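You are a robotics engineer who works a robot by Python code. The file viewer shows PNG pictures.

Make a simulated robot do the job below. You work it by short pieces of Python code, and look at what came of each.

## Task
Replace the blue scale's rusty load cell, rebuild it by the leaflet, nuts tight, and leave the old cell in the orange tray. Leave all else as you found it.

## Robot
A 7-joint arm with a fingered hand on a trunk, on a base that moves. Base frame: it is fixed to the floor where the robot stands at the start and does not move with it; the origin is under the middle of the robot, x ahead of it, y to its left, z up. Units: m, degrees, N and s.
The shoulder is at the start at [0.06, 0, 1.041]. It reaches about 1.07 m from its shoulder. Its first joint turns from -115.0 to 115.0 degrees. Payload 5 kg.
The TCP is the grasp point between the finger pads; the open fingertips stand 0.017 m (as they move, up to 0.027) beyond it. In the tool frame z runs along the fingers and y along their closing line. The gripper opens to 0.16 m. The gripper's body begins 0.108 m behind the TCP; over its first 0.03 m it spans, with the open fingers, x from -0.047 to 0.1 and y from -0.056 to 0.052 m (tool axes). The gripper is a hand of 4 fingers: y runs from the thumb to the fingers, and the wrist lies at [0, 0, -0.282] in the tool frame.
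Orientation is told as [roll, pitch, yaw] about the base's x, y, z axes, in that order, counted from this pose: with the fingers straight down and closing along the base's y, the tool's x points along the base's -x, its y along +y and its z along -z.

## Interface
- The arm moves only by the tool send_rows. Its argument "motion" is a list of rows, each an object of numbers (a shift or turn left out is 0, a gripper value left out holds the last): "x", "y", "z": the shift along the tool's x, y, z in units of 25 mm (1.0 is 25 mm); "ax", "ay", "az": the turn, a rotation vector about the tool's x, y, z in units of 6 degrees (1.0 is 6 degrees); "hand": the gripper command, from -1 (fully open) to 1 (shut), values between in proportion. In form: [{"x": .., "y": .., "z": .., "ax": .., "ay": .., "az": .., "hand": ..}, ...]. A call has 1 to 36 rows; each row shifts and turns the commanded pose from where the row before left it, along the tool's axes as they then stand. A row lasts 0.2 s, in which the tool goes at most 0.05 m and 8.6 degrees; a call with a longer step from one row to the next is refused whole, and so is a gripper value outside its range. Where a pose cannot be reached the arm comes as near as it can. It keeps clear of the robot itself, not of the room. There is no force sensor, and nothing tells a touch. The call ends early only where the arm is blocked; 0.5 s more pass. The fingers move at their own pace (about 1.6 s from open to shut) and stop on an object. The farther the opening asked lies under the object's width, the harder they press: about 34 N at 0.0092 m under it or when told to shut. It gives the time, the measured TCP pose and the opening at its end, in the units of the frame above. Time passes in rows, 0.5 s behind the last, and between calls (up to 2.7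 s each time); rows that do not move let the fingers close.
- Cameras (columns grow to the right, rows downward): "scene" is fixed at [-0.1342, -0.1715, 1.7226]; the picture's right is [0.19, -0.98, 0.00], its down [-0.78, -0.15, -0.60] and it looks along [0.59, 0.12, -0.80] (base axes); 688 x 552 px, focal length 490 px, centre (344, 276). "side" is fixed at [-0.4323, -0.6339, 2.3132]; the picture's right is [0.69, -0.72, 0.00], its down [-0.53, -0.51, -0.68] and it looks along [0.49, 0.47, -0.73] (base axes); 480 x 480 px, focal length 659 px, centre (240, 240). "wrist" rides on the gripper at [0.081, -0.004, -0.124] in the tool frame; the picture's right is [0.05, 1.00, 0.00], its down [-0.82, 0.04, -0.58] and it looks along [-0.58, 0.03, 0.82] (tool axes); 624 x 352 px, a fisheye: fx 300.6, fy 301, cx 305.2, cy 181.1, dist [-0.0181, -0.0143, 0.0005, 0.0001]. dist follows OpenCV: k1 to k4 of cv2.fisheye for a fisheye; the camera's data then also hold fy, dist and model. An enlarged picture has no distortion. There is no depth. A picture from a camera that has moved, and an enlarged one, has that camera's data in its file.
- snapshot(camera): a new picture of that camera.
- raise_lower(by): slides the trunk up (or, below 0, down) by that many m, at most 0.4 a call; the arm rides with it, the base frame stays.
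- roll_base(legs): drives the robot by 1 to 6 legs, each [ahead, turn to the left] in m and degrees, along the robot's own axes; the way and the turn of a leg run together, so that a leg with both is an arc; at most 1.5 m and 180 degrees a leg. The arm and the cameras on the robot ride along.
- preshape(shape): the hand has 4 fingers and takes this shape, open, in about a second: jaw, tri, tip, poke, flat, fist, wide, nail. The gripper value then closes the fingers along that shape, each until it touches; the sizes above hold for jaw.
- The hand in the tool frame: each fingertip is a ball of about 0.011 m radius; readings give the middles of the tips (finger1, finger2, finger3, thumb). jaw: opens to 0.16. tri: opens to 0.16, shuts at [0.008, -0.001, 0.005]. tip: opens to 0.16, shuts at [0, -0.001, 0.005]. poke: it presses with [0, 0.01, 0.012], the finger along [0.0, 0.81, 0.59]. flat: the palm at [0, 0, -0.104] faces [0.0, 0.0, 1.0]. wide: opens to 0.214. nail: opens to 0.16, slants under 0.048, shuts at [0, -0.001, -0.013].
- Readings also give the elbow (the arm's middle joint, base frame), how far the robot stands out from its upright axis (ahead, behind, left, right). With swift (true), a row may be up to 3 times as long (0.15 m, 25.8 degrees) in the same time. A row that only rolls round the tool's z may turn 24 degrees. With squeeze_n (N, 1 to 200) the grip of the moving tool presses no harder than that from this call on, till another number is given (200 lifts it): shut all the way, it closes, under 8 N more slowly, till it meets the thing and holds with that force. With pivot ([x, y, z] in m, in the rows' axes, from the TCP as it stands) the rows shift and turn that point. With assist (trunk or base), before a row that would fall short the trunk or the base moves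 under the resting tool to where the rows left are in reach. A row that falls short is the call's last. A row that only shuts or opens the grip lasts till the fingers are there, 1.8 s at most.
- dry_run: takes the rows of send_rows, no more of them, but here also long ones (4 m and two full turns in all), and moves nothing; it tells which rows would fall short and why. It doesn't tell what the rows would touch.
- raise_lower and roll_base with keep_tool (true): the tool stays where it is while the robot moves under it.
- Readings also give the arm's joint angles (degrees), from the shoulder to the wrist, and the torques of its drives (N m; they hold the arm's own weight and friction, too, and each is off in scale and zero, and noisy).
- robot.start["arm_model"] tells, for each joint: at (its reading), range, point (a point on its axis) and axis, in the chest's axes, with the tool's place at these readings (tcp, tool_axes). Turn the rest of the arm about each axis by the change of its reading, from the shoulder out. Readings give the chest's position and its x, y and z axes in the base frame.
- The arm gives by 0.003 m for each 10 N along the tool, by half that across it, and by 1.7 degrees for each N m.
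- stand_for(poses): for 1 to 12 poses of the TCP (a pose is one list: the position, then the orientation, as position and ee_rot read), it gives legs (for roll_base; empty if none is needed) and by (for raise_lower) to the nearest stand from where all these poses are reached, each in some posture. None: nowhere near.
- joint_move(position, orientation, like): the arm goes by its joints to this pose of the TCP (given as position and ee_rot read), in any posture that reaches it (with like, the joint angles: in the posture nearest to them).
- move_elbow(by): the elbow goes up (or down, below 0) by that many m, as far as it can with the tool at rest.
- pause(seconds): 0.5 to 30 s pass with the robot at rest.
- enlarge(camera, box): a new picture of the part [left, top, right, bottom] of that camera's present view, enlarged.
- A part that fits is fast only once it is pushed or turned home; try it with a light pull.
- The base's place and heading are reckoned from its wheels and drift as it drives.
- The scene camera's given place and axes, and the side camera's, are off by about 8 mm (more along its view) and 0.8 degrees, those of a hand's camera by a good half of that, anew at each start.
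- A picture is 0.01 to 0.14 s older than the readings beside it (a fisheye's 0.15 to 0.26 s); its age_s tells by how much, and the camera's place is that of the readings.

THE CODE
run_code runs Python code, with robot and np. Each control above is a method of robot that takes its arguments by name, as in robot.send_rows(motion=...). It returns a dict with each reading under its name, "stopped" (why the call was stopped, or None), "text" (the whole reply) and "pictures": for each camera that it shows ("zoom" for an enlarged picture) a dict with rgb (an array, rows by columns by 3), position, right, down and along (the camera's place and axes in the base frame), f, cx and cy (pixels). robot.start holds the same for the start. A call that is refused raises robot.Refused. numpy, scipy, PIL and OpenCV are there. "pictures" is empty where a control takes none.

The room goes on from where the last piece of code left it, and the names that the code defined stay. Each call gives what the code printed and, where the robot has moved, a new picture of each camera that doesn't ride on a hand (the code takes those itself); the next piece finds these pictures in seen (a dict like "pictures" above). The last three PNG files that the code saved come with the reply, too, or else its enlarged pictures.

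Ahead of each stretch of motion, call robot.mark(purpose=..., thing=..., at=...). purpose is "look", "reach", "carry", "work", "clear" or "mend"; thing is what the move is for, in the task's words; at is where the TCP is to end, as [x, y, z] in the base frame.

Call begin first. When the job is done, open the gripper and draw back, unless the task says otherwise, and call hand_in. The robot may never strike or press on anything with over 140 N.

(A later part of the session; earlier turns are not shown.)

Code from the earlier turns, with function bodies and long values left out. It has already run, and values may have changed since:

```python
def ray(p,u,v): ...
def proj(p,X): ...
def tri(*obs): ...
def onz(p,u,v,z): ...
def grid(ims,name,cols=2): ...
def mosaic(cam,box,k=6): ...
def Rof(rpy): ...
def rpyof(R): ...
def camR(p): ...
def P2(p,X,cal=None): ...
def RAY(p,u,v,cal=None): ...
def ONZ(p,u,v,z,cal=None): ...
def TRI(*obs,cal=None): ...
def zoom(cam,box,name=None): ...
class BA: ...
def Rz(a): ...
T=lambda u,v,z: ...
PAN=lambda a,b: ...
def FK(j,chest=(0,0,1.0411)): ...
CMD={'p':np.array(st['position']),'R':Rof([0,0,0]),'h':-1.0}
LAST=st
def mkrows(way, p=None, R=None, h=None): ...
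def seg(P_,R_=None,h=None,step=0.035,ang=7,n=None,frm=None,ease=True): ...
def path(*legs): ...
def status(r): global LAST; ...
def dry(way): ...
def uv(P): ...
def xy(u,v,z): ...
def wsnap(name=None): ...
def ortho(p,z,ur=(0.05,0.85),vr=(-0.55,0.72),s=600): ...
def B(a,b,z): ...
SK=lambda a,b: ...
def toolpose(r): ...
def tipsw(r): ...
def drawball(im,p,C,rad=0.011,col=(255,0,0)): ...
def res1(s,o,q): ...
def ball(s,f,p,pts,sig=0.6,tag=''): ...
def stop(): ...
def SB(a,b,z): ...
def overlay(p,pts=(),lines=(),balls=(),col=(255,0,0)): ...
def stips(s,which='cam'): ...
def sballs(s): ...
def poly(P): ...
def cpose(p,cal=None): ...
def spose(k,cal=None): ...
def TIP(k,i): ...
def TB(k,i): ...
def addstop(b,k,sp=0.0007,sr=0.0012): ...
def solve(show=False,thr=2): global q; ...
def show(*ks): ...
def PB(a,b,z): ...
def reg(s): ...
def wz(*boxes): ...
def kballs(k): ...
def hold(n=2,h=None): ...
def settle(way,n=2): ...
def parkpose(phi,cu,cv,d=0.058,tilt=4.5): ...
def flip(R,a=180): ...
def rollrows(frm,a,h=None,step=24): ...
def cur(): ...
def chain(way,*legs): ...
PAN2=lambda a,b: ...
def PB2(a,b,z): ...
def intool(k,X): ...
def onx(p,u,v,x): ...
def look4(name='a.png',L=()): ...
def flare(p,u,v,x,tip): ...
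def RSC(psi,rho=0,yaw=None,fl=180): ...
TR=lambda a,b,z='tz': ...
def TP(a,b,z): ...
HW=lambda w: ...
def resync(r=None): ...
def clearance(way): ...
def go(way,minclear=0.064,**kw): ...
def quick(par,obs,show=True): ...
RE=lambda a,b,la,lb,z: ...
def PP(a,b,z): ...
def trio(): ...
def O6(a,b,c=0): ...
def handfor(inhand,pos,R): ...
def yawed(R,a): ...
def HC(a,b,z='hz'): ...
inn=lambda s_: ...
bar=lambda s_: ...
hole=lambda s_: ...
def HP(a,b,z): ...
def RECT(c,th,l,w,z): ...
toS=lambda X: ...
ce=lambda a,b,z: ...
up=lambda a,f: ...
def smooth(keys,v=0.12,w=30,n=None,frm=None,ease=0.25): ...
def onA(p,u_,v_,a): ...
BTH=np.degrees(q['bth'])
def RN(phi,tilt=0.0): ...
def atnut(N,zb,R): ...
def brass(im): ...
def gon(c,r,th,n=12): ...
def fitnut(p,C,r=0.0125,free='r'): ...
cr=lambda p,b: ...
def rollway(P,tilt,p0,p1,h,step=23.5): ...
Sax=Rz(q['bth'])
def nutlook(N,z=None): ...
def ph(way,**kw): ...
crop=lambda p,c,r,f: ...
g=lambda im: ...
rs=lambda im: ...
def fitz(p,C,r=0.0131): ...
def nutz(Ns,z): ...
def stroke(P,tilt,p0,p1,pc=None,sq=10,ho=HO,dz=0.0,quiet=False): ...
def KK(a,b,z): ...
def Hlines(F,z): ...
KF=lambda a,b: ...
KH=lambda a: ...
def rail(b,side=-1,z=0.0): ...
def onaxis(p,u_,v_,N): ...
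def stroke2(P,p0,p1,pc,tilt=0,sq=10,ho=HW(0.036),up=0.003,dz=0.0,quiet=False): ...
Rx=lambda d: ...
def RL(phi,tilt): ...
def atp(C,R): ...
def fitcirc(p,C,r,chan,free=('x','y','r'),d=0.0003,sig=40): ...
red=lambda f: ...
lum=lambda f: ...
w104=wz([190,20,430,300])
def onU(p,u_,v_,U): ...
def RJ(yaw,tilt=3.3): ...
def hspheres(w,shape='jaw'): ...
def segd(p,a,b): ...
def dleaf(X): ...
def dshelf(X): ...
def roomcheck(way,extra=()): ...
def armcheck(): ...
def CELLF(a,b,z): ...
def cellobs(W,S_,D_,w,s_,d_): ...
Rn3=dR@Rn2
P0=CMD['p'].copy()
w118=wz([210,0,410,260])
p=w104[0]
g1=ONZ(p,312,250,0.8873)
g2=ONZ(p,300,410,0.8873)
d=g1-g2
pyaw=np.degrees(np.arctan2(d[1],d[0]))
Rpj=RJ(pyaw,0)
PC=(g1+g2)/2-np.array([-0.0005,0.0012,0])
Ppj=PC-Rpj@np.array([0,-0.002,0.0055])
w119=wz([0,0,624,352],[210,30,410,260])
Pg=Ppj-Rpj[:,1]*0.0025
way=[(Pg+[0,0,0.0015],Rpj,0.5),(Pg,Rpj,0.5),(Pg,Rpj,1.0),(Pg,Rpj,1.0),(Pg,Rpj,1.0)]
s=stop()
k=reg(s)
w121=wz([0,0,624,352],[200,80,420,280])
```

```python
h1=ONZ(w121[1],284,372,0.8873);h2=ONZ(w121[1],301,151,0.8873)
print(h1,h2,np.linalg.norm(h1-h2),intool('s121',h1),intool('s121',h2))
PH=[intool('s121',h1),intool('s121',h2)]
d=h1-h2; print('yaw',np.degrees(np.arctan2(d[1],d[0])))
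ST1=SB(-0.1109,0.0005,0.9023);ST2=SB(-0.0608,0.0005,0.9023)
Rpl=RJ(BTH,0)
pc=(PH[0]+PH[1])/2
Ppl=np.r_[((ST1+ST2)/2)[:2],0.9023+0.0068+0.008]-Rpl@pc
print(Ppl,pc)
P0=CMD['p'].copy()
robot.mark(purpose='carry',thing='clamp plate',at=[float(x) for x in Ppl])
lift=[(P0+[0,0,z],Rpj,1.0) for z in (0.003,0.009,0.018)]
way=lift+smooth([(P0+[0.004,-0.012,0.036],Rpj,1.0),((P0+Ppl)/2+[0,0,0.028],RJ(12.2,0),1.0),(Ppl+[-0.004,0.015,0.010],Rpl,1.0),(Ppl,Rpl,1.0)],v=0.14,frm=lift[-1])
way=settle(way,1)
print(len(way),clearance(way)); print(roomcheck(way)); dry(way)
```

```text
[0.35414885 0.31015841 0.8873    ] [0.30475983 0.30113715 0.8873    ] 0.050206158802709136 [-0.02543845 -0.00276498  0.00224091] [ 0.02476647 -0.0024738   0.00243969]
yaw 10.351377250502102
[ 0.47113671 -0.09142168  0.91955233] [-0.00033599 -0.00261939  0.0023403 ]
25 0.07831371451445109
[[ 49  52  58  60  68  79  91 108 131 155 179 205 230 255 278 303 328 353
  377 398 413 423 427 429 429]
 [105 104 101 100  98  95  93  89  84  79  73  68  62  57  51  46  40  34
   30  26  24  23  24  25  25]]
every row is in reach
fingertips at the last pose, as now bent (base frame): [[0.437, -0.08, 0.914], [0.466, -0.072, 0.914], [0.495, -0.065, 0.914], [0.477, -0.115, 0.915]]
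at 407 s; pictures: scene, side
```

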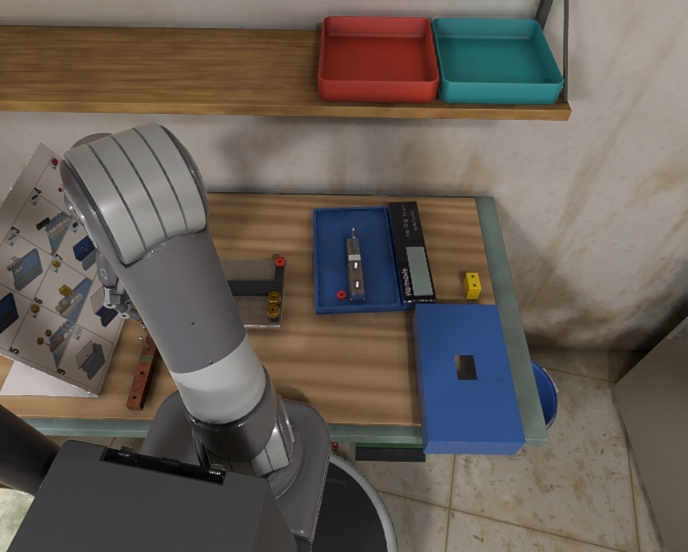

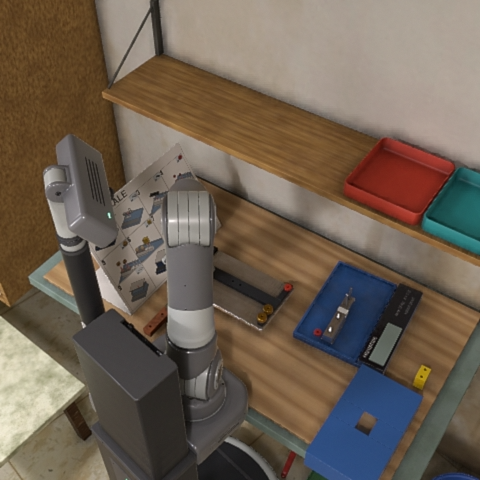

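```python
r=go(way[:3])
s=stop();k=reg(s)
w122=wz([0,0,624,352],[200,80,420,280])
```

```text
t 407.5 pos [0.3272, 0.3067, 0.9091] rot [2.5, 0.1, 10.7] err mm [-1.3  0.4  0.5] deg [-0.   0.1  0.1] w 0.0214 stopped None
   j [-31.1, 6.3, 17.2, 125.6, -14.3, 54.8, -67.3] tq [-0.12, -10.45, 1.32, -10.19, -0.18, 0.09, -0.28] elbow [0.1217, 0.0483, 1.4208] chest 1.0419
stop 122 read-cmd [-1.3  0.4  0.5] [-0.02  0.1   0.07] cam-cmd [-1.5  0.1 -0.3] [-0.06  0.16  0.13] tips [[0.0312, 0.0189, 0.0064], [0.0001, 0.019, 0.0061], [-0.0297, 0.019, 0.0058], [-0.0003, -0.0237, 0.0042]]
at 408 s; pictures: scene, side, 969_zoom.png, 970_zoom.png
```

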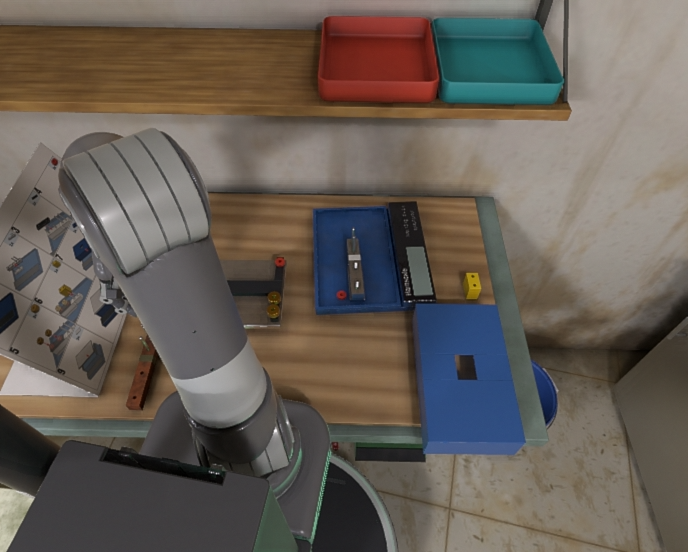

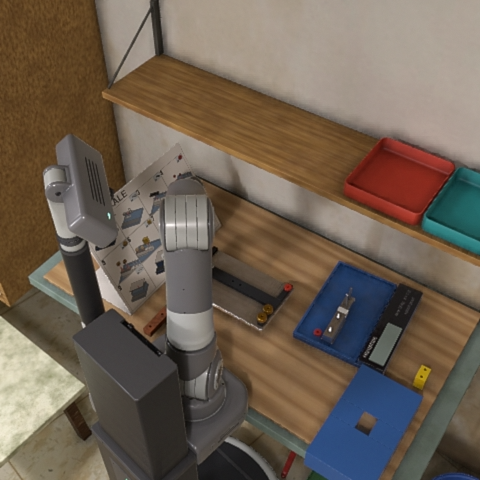

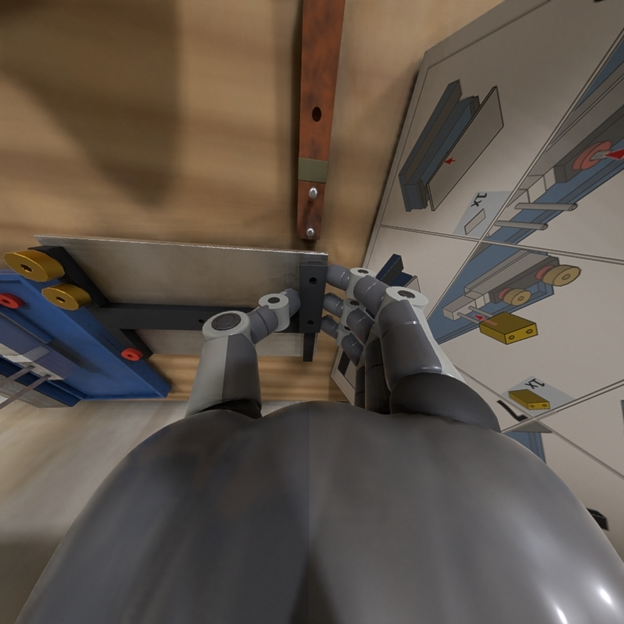

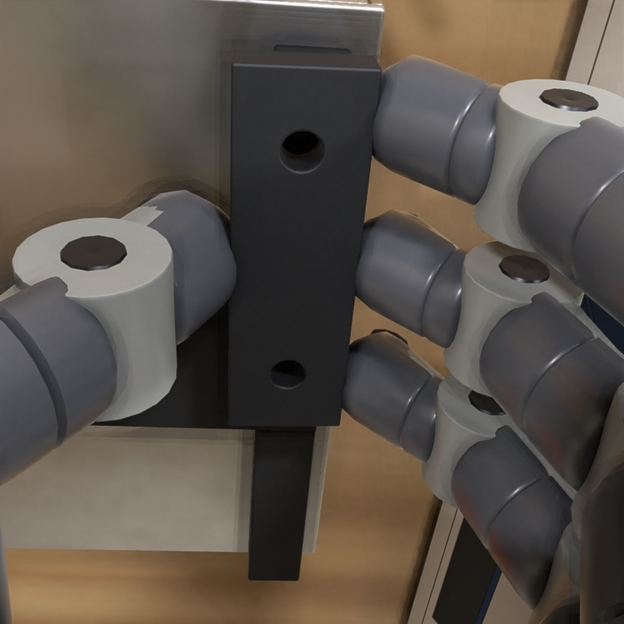

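```python
r=go(way[3:])
s=stop();k=reg(s)
w123=wz([0,0,624,352],[200,80,420,280])
z123=[zoom('scene',[330,240,390,315]),zoom('side',[305,290,365,350])]
grid([rs(w123[0]['rgb']),rs(overlay(w123[1],pts=[ST1,ST2])),rs(z123[0]['rgb']),rs(z123[1]['rgb'])],'a.png')
```

```text
t 412.2 pos [0.4713, -0.0909, 0.9203] rot [2.6, 0.3, 13.9] err mm [0.2 0.5 0.7] deg [ 0.   0.3 -0. ] w 0.0214 stopped None
   j [2.3, 8.9, -12.4, 120.3, -11.6, 61.6, -138.3] tq [-0.78, -13.43, 0.41, -10.07, -0.03, 0.15, -0.31] elbow [0.1585, -0.0119, 1.4177] chest 1.0419
stop 123 read-cmd [0.2 0.5 0.7] [ 0.02  0.32 -0.02] cam-cmd [-0.5  1.1 -0.1] [0.07 0.31 0.16] tips [[0.0312, 0.0189, 0.0064], [0.0001, 0.019, 0.0061], [-0.0297, 0.019, 0.0058], [-0.0003, -0.0237, 0.0042]]
at 412 s; pictures: scene, side, a.png
```

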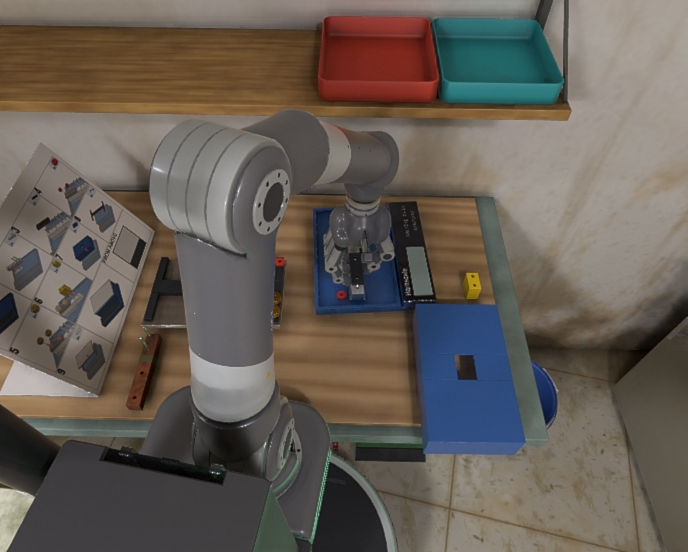

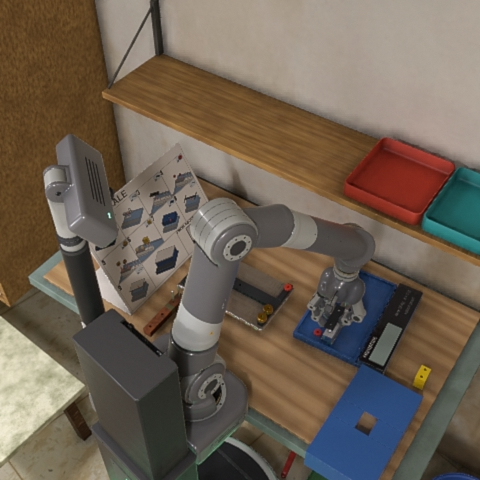

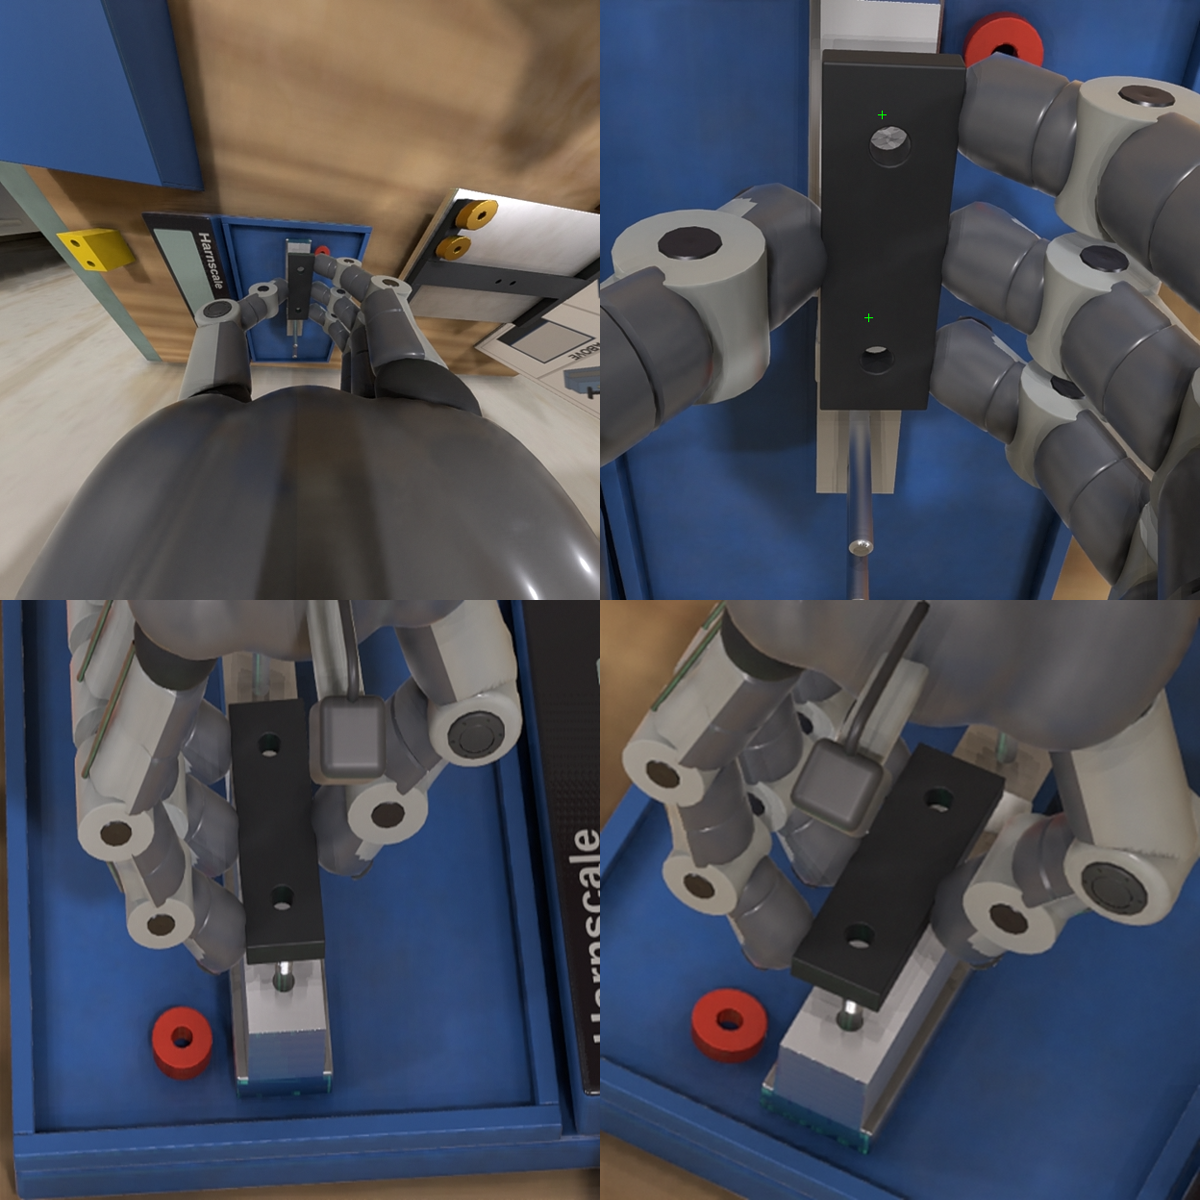

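```python
print([p['rgb'].shape for p in z123])
def un(p,x,y): h,w=p['rgb'].shape[:2]; return (p,x*w/600,y*h/600)
A1=TRI(un(z123[0],282.5,297.5),un(z123[1],260,335),(w123[1],302,151))
A2=TRI(un(z123[0],270,144),un(z123[1],339,199),(w123[1],288,375))
print(toS(A1[0]),A1[1]);print(toS(A2[0]),A2[1])
B1=TRI(un(z123[0],282.5,297.5),un(z123[1],260,335));B2=TRI(un(z123[0],270,144),un(z123[1],339,199))
print(toS(B1[0]),B1[1],toS(B2[0]),B2[1])
print(toS(ONZ(w123[1],302,151,0.9172)),toS(ONZ(w123[1],288,375,0.9172)))
gam=lambda im,g=0.5:np.uint8(255*(im/255.)**g)
def circ(C,r,n=24): return poly([np.asarray(C)+r*np.array([np.cos(t),np.sin(t),0]) for t in np.linspace(0,2*np.pi,n,endpoint=False)])
L=circ(np.r_[ST1[:2],0.9172],0.0037)+circ(np.r_[ST2[:2],0.9172],0.0037)+[(ST1,ST1-[0,0,0.021]),(ST2,ST2-[0,0,0.021])]
ims=[]
for p in z123+[w123[1]]:
    pp=dict(p); pp['rgb']=gam(p['rgb']); ims.append(overlay(pp,lines=L))
grid(ims,'a.png')
```

```text
[(552, 688, 3), (480, 480, 3)]
[-0.111   0.0016  0.917 ] [array([-0.8, -0.2]), array([ 0.7, -0.2]), array([-0.2, -1.3])]
[-0.0627  0.0018  0.9199] [array([ 0.1, -0.7]), array([ 0.1, -1.1]), array([-0.3, -2.5])]
[-0.112   0.0015  0.9182] [array([0. , 0.1]), array([ 0. , -0.1])] [-0.0626  0.0018  0.9193] [array([0.1, 0.3]), array([ 0.1, -0.3])]
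[-0.1109  0.0016  0.9172] [-0.0598  0.0021  0.9172]
at 412 s; pictures: a.png
```

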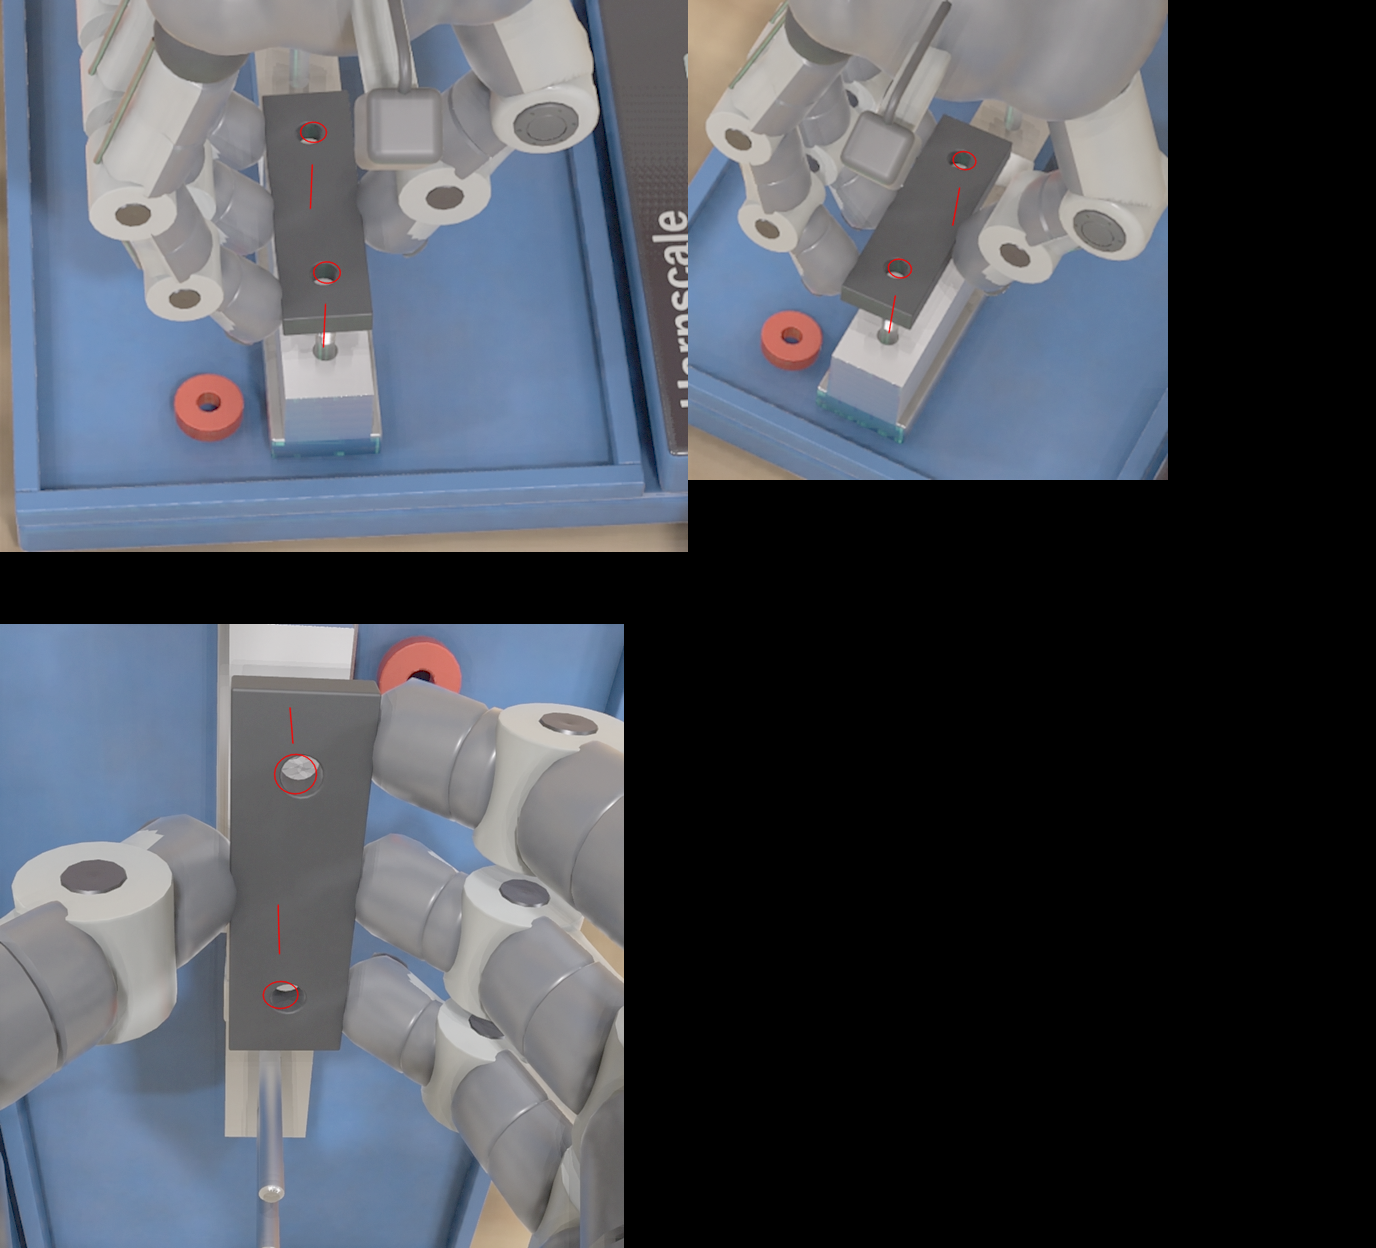

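```python
Pp2=Ppl+Sax[1]*(-0.0012)+[0,0,-0.007] if np.array(Sax).shape==(3,3) and abs(np.array(Sax)[1]@(SB(0,1,0)-SB(0,0,0))-1)<1e-6 else None
print(Sax,Pp2)
```

```text
[[ 0.97065288 -0.24048488  0.        ]
 [ 0.24048488  0.97065288  0.        ]
 [ 0.          0.          1.        ]] None
at 412 s; pictures: none, as the robot has not moved
```

```python
Pp2=Ppl+Sax@np.array([0,-0.0012,-0.007])
robot.mark(purpose='carry',thing='clamp plate',at=[float(x) for x in Pp2+[0,0,-0.021]])
r=go(settle([(Ppl+Sax@np.array([0,-0.0012,-0.004]),Rpl,1.0),(Pp2,Rpl,1.0)],1))
def platecheck(z):
    s=stop();k=reg(s)
    w=wz([200,80,420,280])[0]
    zs=[zoom('scene',[330,240,390,315]),zoom('side',[305,290,365,350])]
    L=circ(np.r_[ST1[:2],z],0.0037)+circ(np.r_[ST2[:2],z],0.0037)
    ims=[]
    for p in zs+[w]:
        pp=dict(p); pp['rgb']=gam(p['rgb']); ims.append(overlay(pp,lines=L))
    grid(ims,'a.png'); return zs+[w]
p124=platecheck(0.9102)
print(toS(ONZ(p124[2],302,151,0.9102)),toS(ONZ(p124[2],288,375,0.9102)))
```

```text
t 412.8 pos [0.4722, -0.0922, 0.9136] rot [2.5, 0.3, 13.9] err mm [0.8 0.4 1. ] deg [-0.1  0.3 -0. ] w 0.0214 stopped None
   j [2.5, 9.6, -12.4, 120.6, -11.0, 60.5, -138.3] tq [-0.5, -13.33, 0.57, -9.82, -0.01, 0.13, -0.31] elbow [0.1618, -0.0137, 1.4189] chest 1.0419
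stop 124 read-cmd [0.8 0.4 1. ] [-0.07  0.29 -0.02] cam-cmd [-0.3  1.   0.6] [-0.04  0.35  0.23] tips [[0.0298, 0.018, 0.006], [0.0001, 0.019, 0.0061], [-0.0297, 0.019, 0.0058], [-0.0003, -0.0237, 0.0042]]
[-1.103e-01  3.000e-04  9.102e-01] [-5.900e-02  8.000e-04  9.102e-01]
at 413 s; pictures: scene, side, a.png
```

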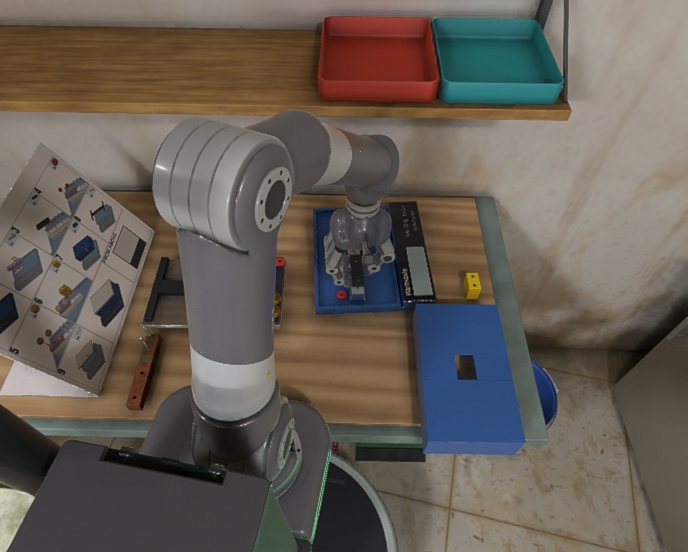

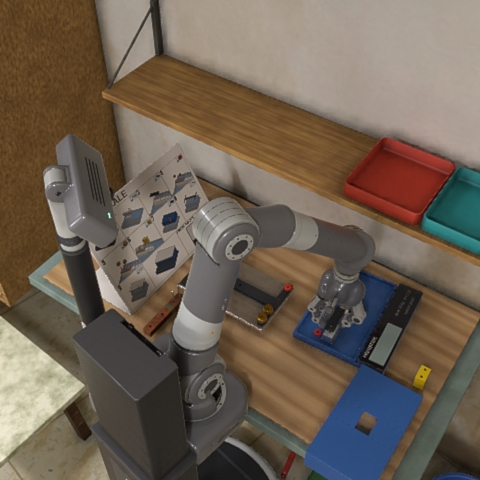

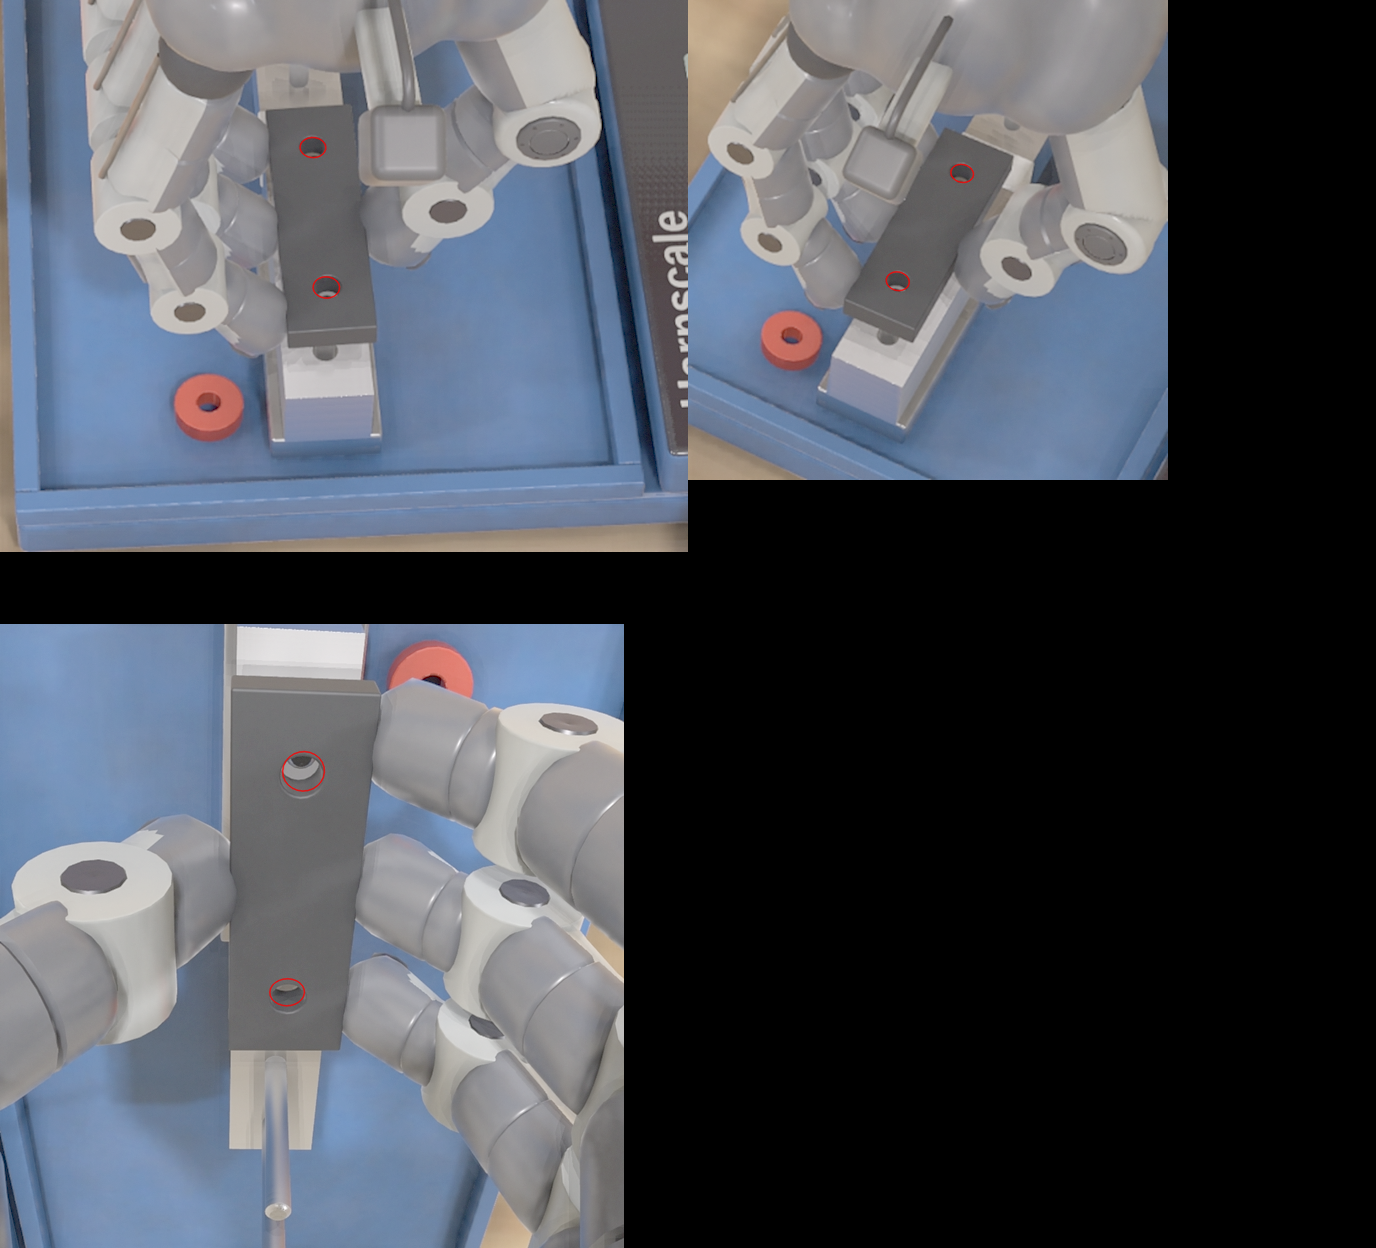

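```python
Pp3=Pp2+Sax@np.array([-0.0003,0,-0.010])
r=go(settle([(Pp2+(Pp3-Pp2)*t,Rpl,1.0) for t in (0.2,0.4,0.7,1.0)],1))
p125=platecheck(0.9005)
```

```text
t 413.9 pos [0.4691, -0.0917, 0.9018] rot [2.7, 0.4, 13.8] err mm [-2.   1.  -0.8] deg [ 0.1  0.4 -0.1] w 0.0214 stopped None
   j [2.7, 10.4, -12.3, 121.4, -10.1, 58.6, -138.1] tq [0.01, -13.84, 0.31, -9.52, -0.07, 0.21, -0.3] elbow [0.1651, -0.0135, 1.4147] chest 1.0419
stop 125 read-cmd [-2.   1.  -0.8] [ 0.1   0.44 -0.12] cam-cmd [-1.7  1.5  0.5] [0.01 0.37 0.15] tips [[0.0298, 0.018, 0.006], [0.0001, 0.019, 0.0061], [-0.0297, 0.019, 0.0058], [-0.0003, -0.0237, 0.0042]]
at 414 s; pictures: scene, side, a.png
```

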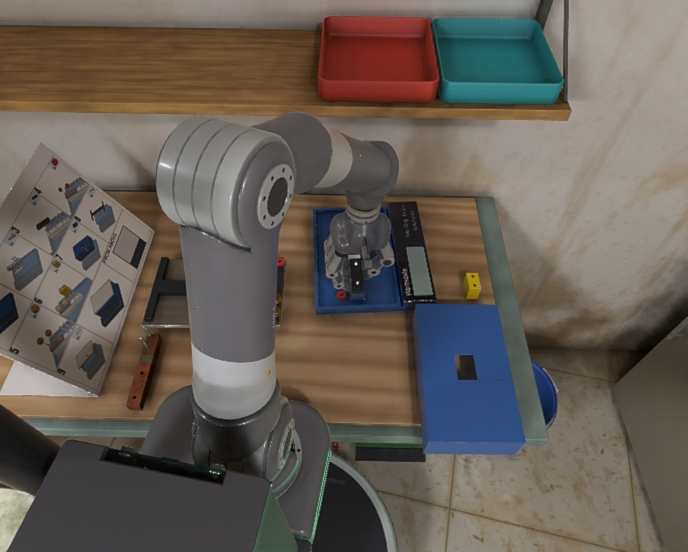

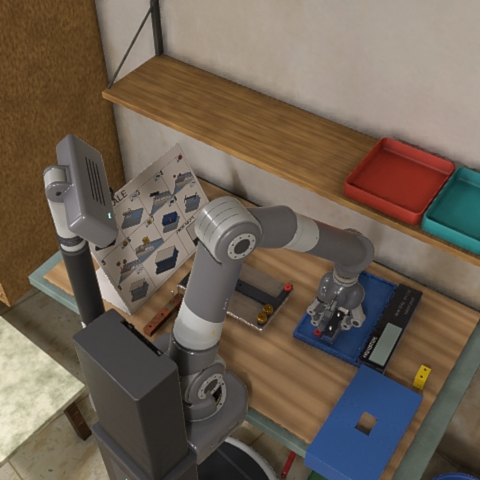

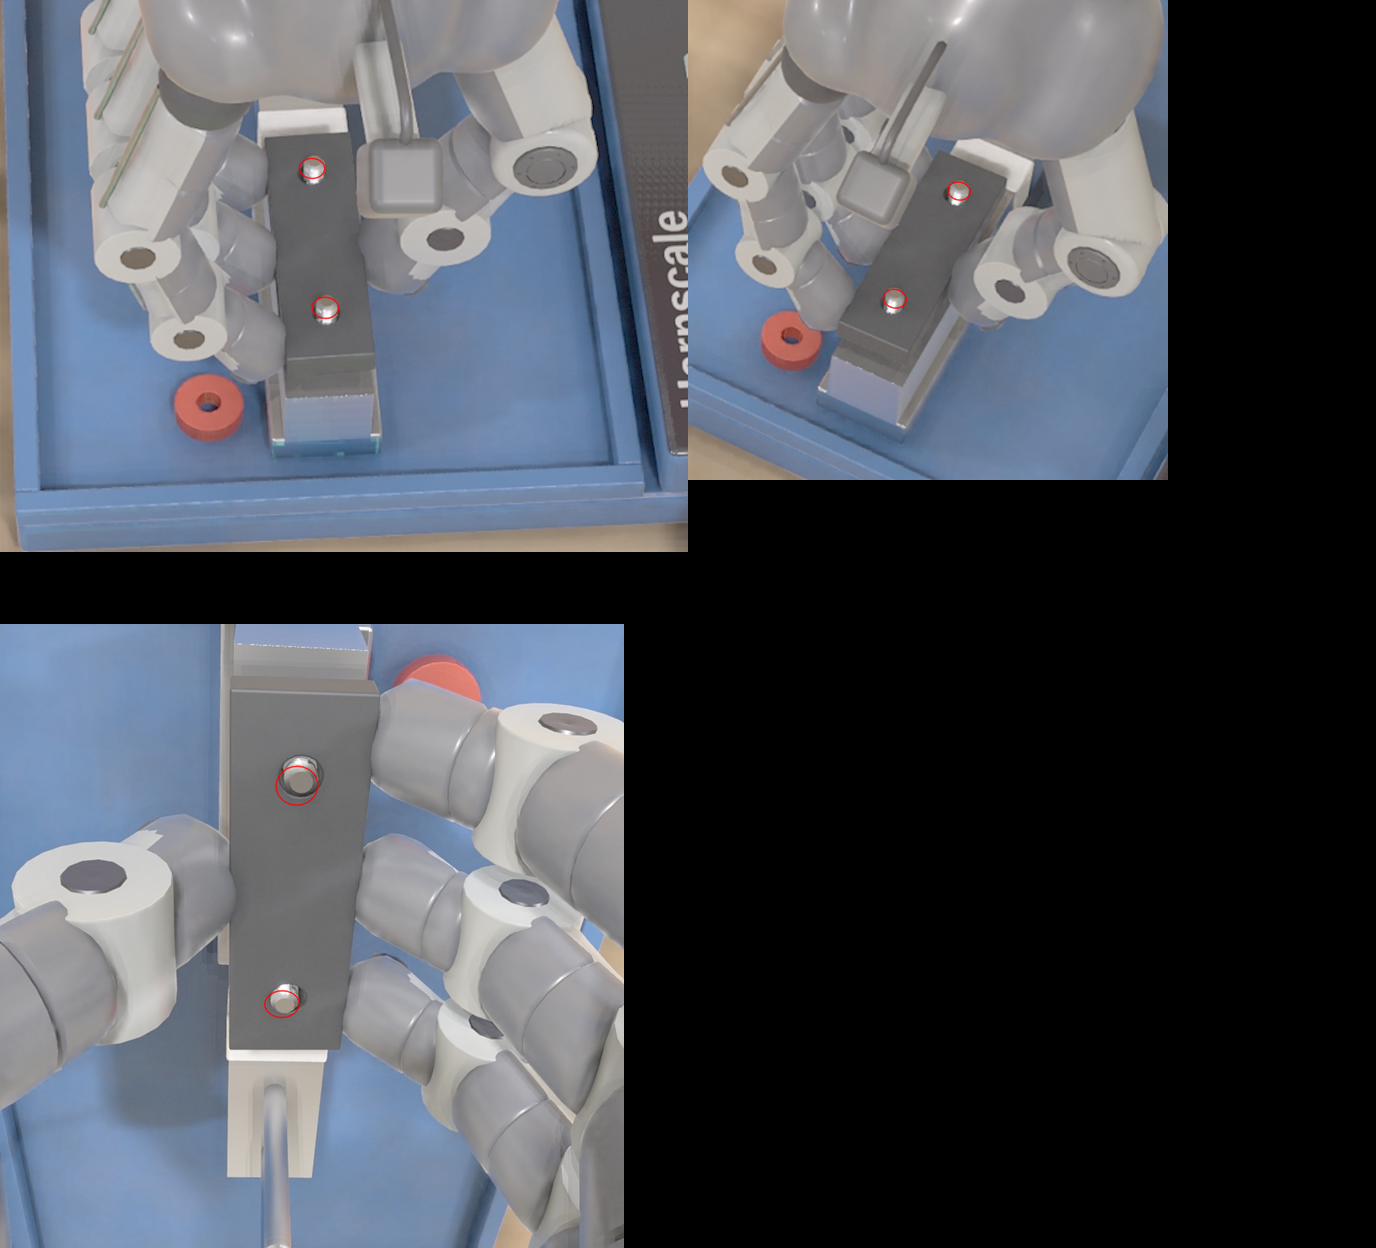

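```python
Pp4=Pp3+[0.0003,0,-0.0122]
way=[(Pp3+(Pp4-Pp3)*t,Rpl,1.0) for t in (0.3,0.65,0.9,1.0,1.0)]
r=go(way)
robot.mark(purpose='clear',thing='clamp plate',at=[float(x) for x in Pp4])
r=go([(Pp4,Rpl,HW(0.066))]*2)
s=stop();k=reg(s)
w126=wz([0,0,624,352],[230,60,450,280])
z126=[zoom('scene',[330,240,390,315]),zoom('side',[305,290,365,350])]
red=lambda im:im[...,0]-im[...,2]
SPF=SB(-0.110,0.0335,0.8562)
L=circ(np.r_[ST1[:2],0.8878],0.0037)+circ(np.r_[ST2[:2],0.8878],0.0037)+circ(SPF,0.010)+circ(SPF,0.0037)
grid([overlay(p,lines=L) for p in z126+w126],'a.png')
```

```text
t 415.0 pos [0.4702, -0.0928, 0.8925] rot [2.6, 0.3, 13.9] err mm [-1.2 -0.1  2.1] deg [ 0.   0.3 -0. ] w 0.0217 stopped None
   j [2.8, 11.5, -12.2, 121.9, -9.1, 56.7, -137.9] tq [-0.12, -12.71, 0.58, -9.59, 0.04, -0.02, -0.35] elbow [0.1757, -0.0123, 1.4096] chest 1.0409
t 416.6 pos [0.4724, -0.0927, 0.8907] rot [2.5, 0.3, 13.9] err mm [ 1.  -0.   0.3] deg [-0.1  0.3 -0. ] w 0.0653 stopped None
   j [2.8, 11.6, -12.1, 121.9, -9.0, 56.5, -137.8] tq [-0.32, -13.47, 0.17, -9.56, -0.08, 0.21, -0.32] elbow [0.1757, -0.0123, 1.4096] chest 1.0408
stop 126 read-cmd [ 1.  -0.   0.3] [-0.07  0.29 -0.02] cam-cmd [-0.9  0.1 -0.6] [-0.01  0.37  0.13] tips [[0.03, 0.0435, 0.0056], [-0.0003, 0.0436, 0.0063], [-0.0299, 0.043, 0.0062], [0.0001, -0.045, 0.0037]]
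at 417 s; pictures: scene, side, a.png
```

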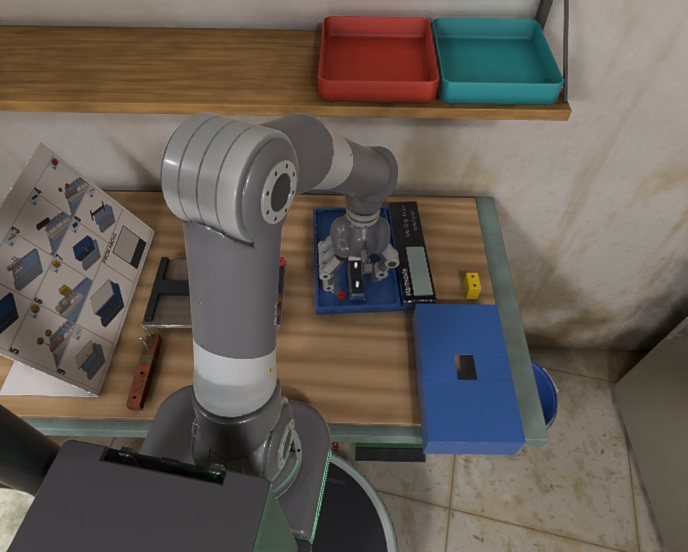

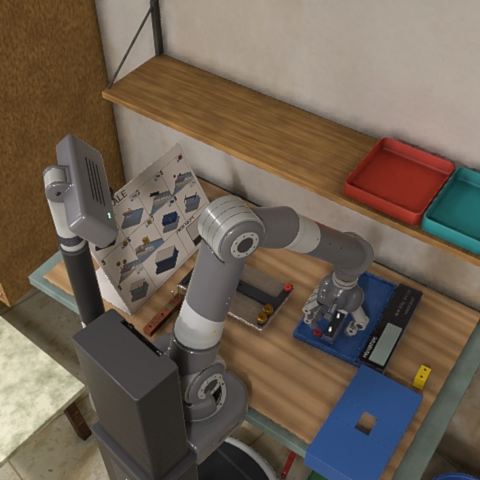

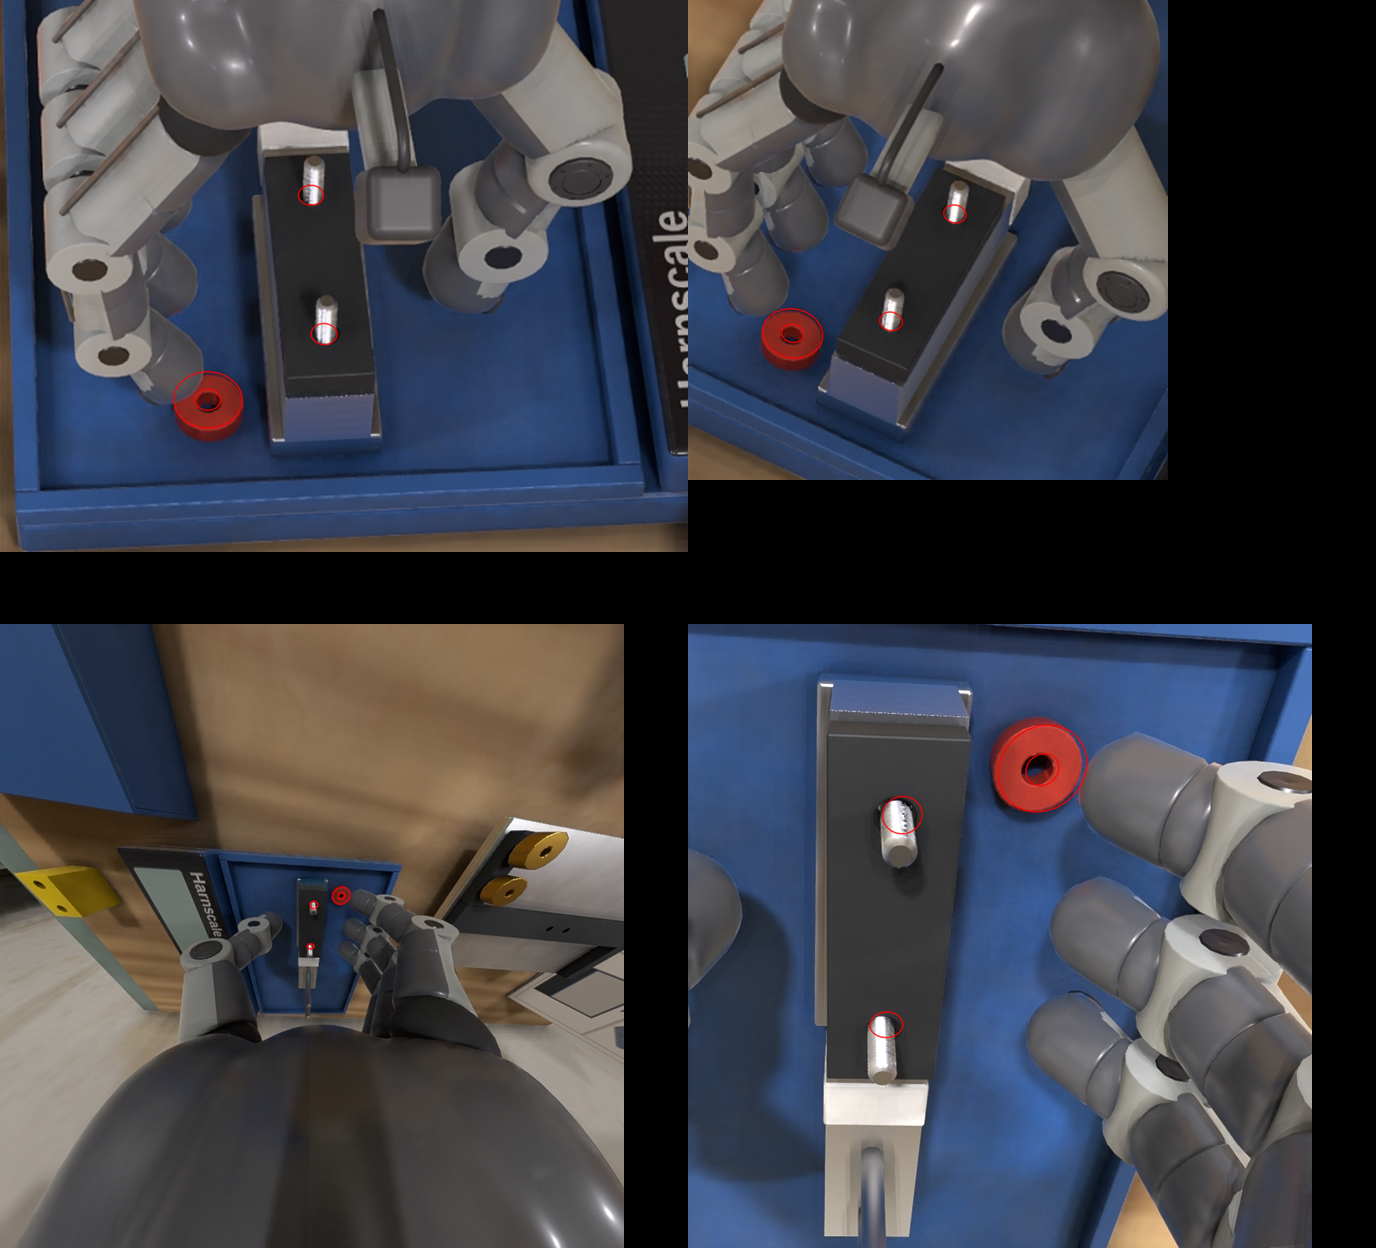

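```python
Rd=RSC(0,0,BTH,0)
f1=np.array([0.030,0.0435,0.0056])
Pd=SPF+[0,0,0.0104-0.0008]-Rd@f1
print(toS(Pd),[toS(Pd+Rd@np.array(t)) for t in LAST['fingertips']])
robot.mark(purpose='mend',thing='red spacer',at=[float(x) for x in Pd])
h=HW(0.066)
way=smooth([(Pd+[0,0,0.009],Rd,h),(Pd,Rd,h)],v=0.03,n=5)
way=settle(way,1)
r=go(way)
s=stop();k=reg(s)
w127=wz([280,80,400,200])
z127=[zoom('scene',[325,265,375,315]),zoom('side',[300,305,345,350])]
print([toS(c) for c,_ in kballs(k)])
grid([overlay(p,lines=circ(SPF,0.010),balls=kballs(k)[:1]) for p in z127+w127],'a.png')
```

```text
[-0.08   -0.01    0.8714] [array([-0.11  ,  0.0335,  0.8658]), array([-0.0797,  0.0336,  0.8651]), array([-0.0501,  0.033 ,  0.8652]), array([-0.0801, -0.055 ,  0.8677])]
t 418.0 pos [0.4798, -0.1001, 0.8752] rot [0.6, 0.6, 13.8] err mm [-0.5  2.5  3.8] deg [ 0.4  0.7 -0.1] w 0.0655 stopped None
   j [-0.4, 14.2, -15.5, 121.4, -8.5, 53.3, -136.4] tq [0.25, -9.96, 0.39, -6.9, -0.2, -0.44, -0.33] elbow [0.1934, -0.0085, 1.4053] chest 1.0407
stop 127 read-cmd [-0.5  2.5  3.8] [ 0.44  0.73 -0.12] cam-cmd [-0.5  1.7  3.6] [0.46 0.58 0.05] tips [[0.0308, 0.0437, 0.0048], [-0.0003, 0.0436, 0.0063], [-0.0299, 0.043, 0.0062], [-0.0003, -0.0459, 0.0034]]
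[array([-0.1108,  0.0359,  0.871 ]), array([-0.0797,  0.0358,  0.8693]), array([-0.0501,  0.0352,  0.8691]), array([-0.0797, -0.0537,  0.8712])]
at 418 s; pictures: scene, side, a.png
```

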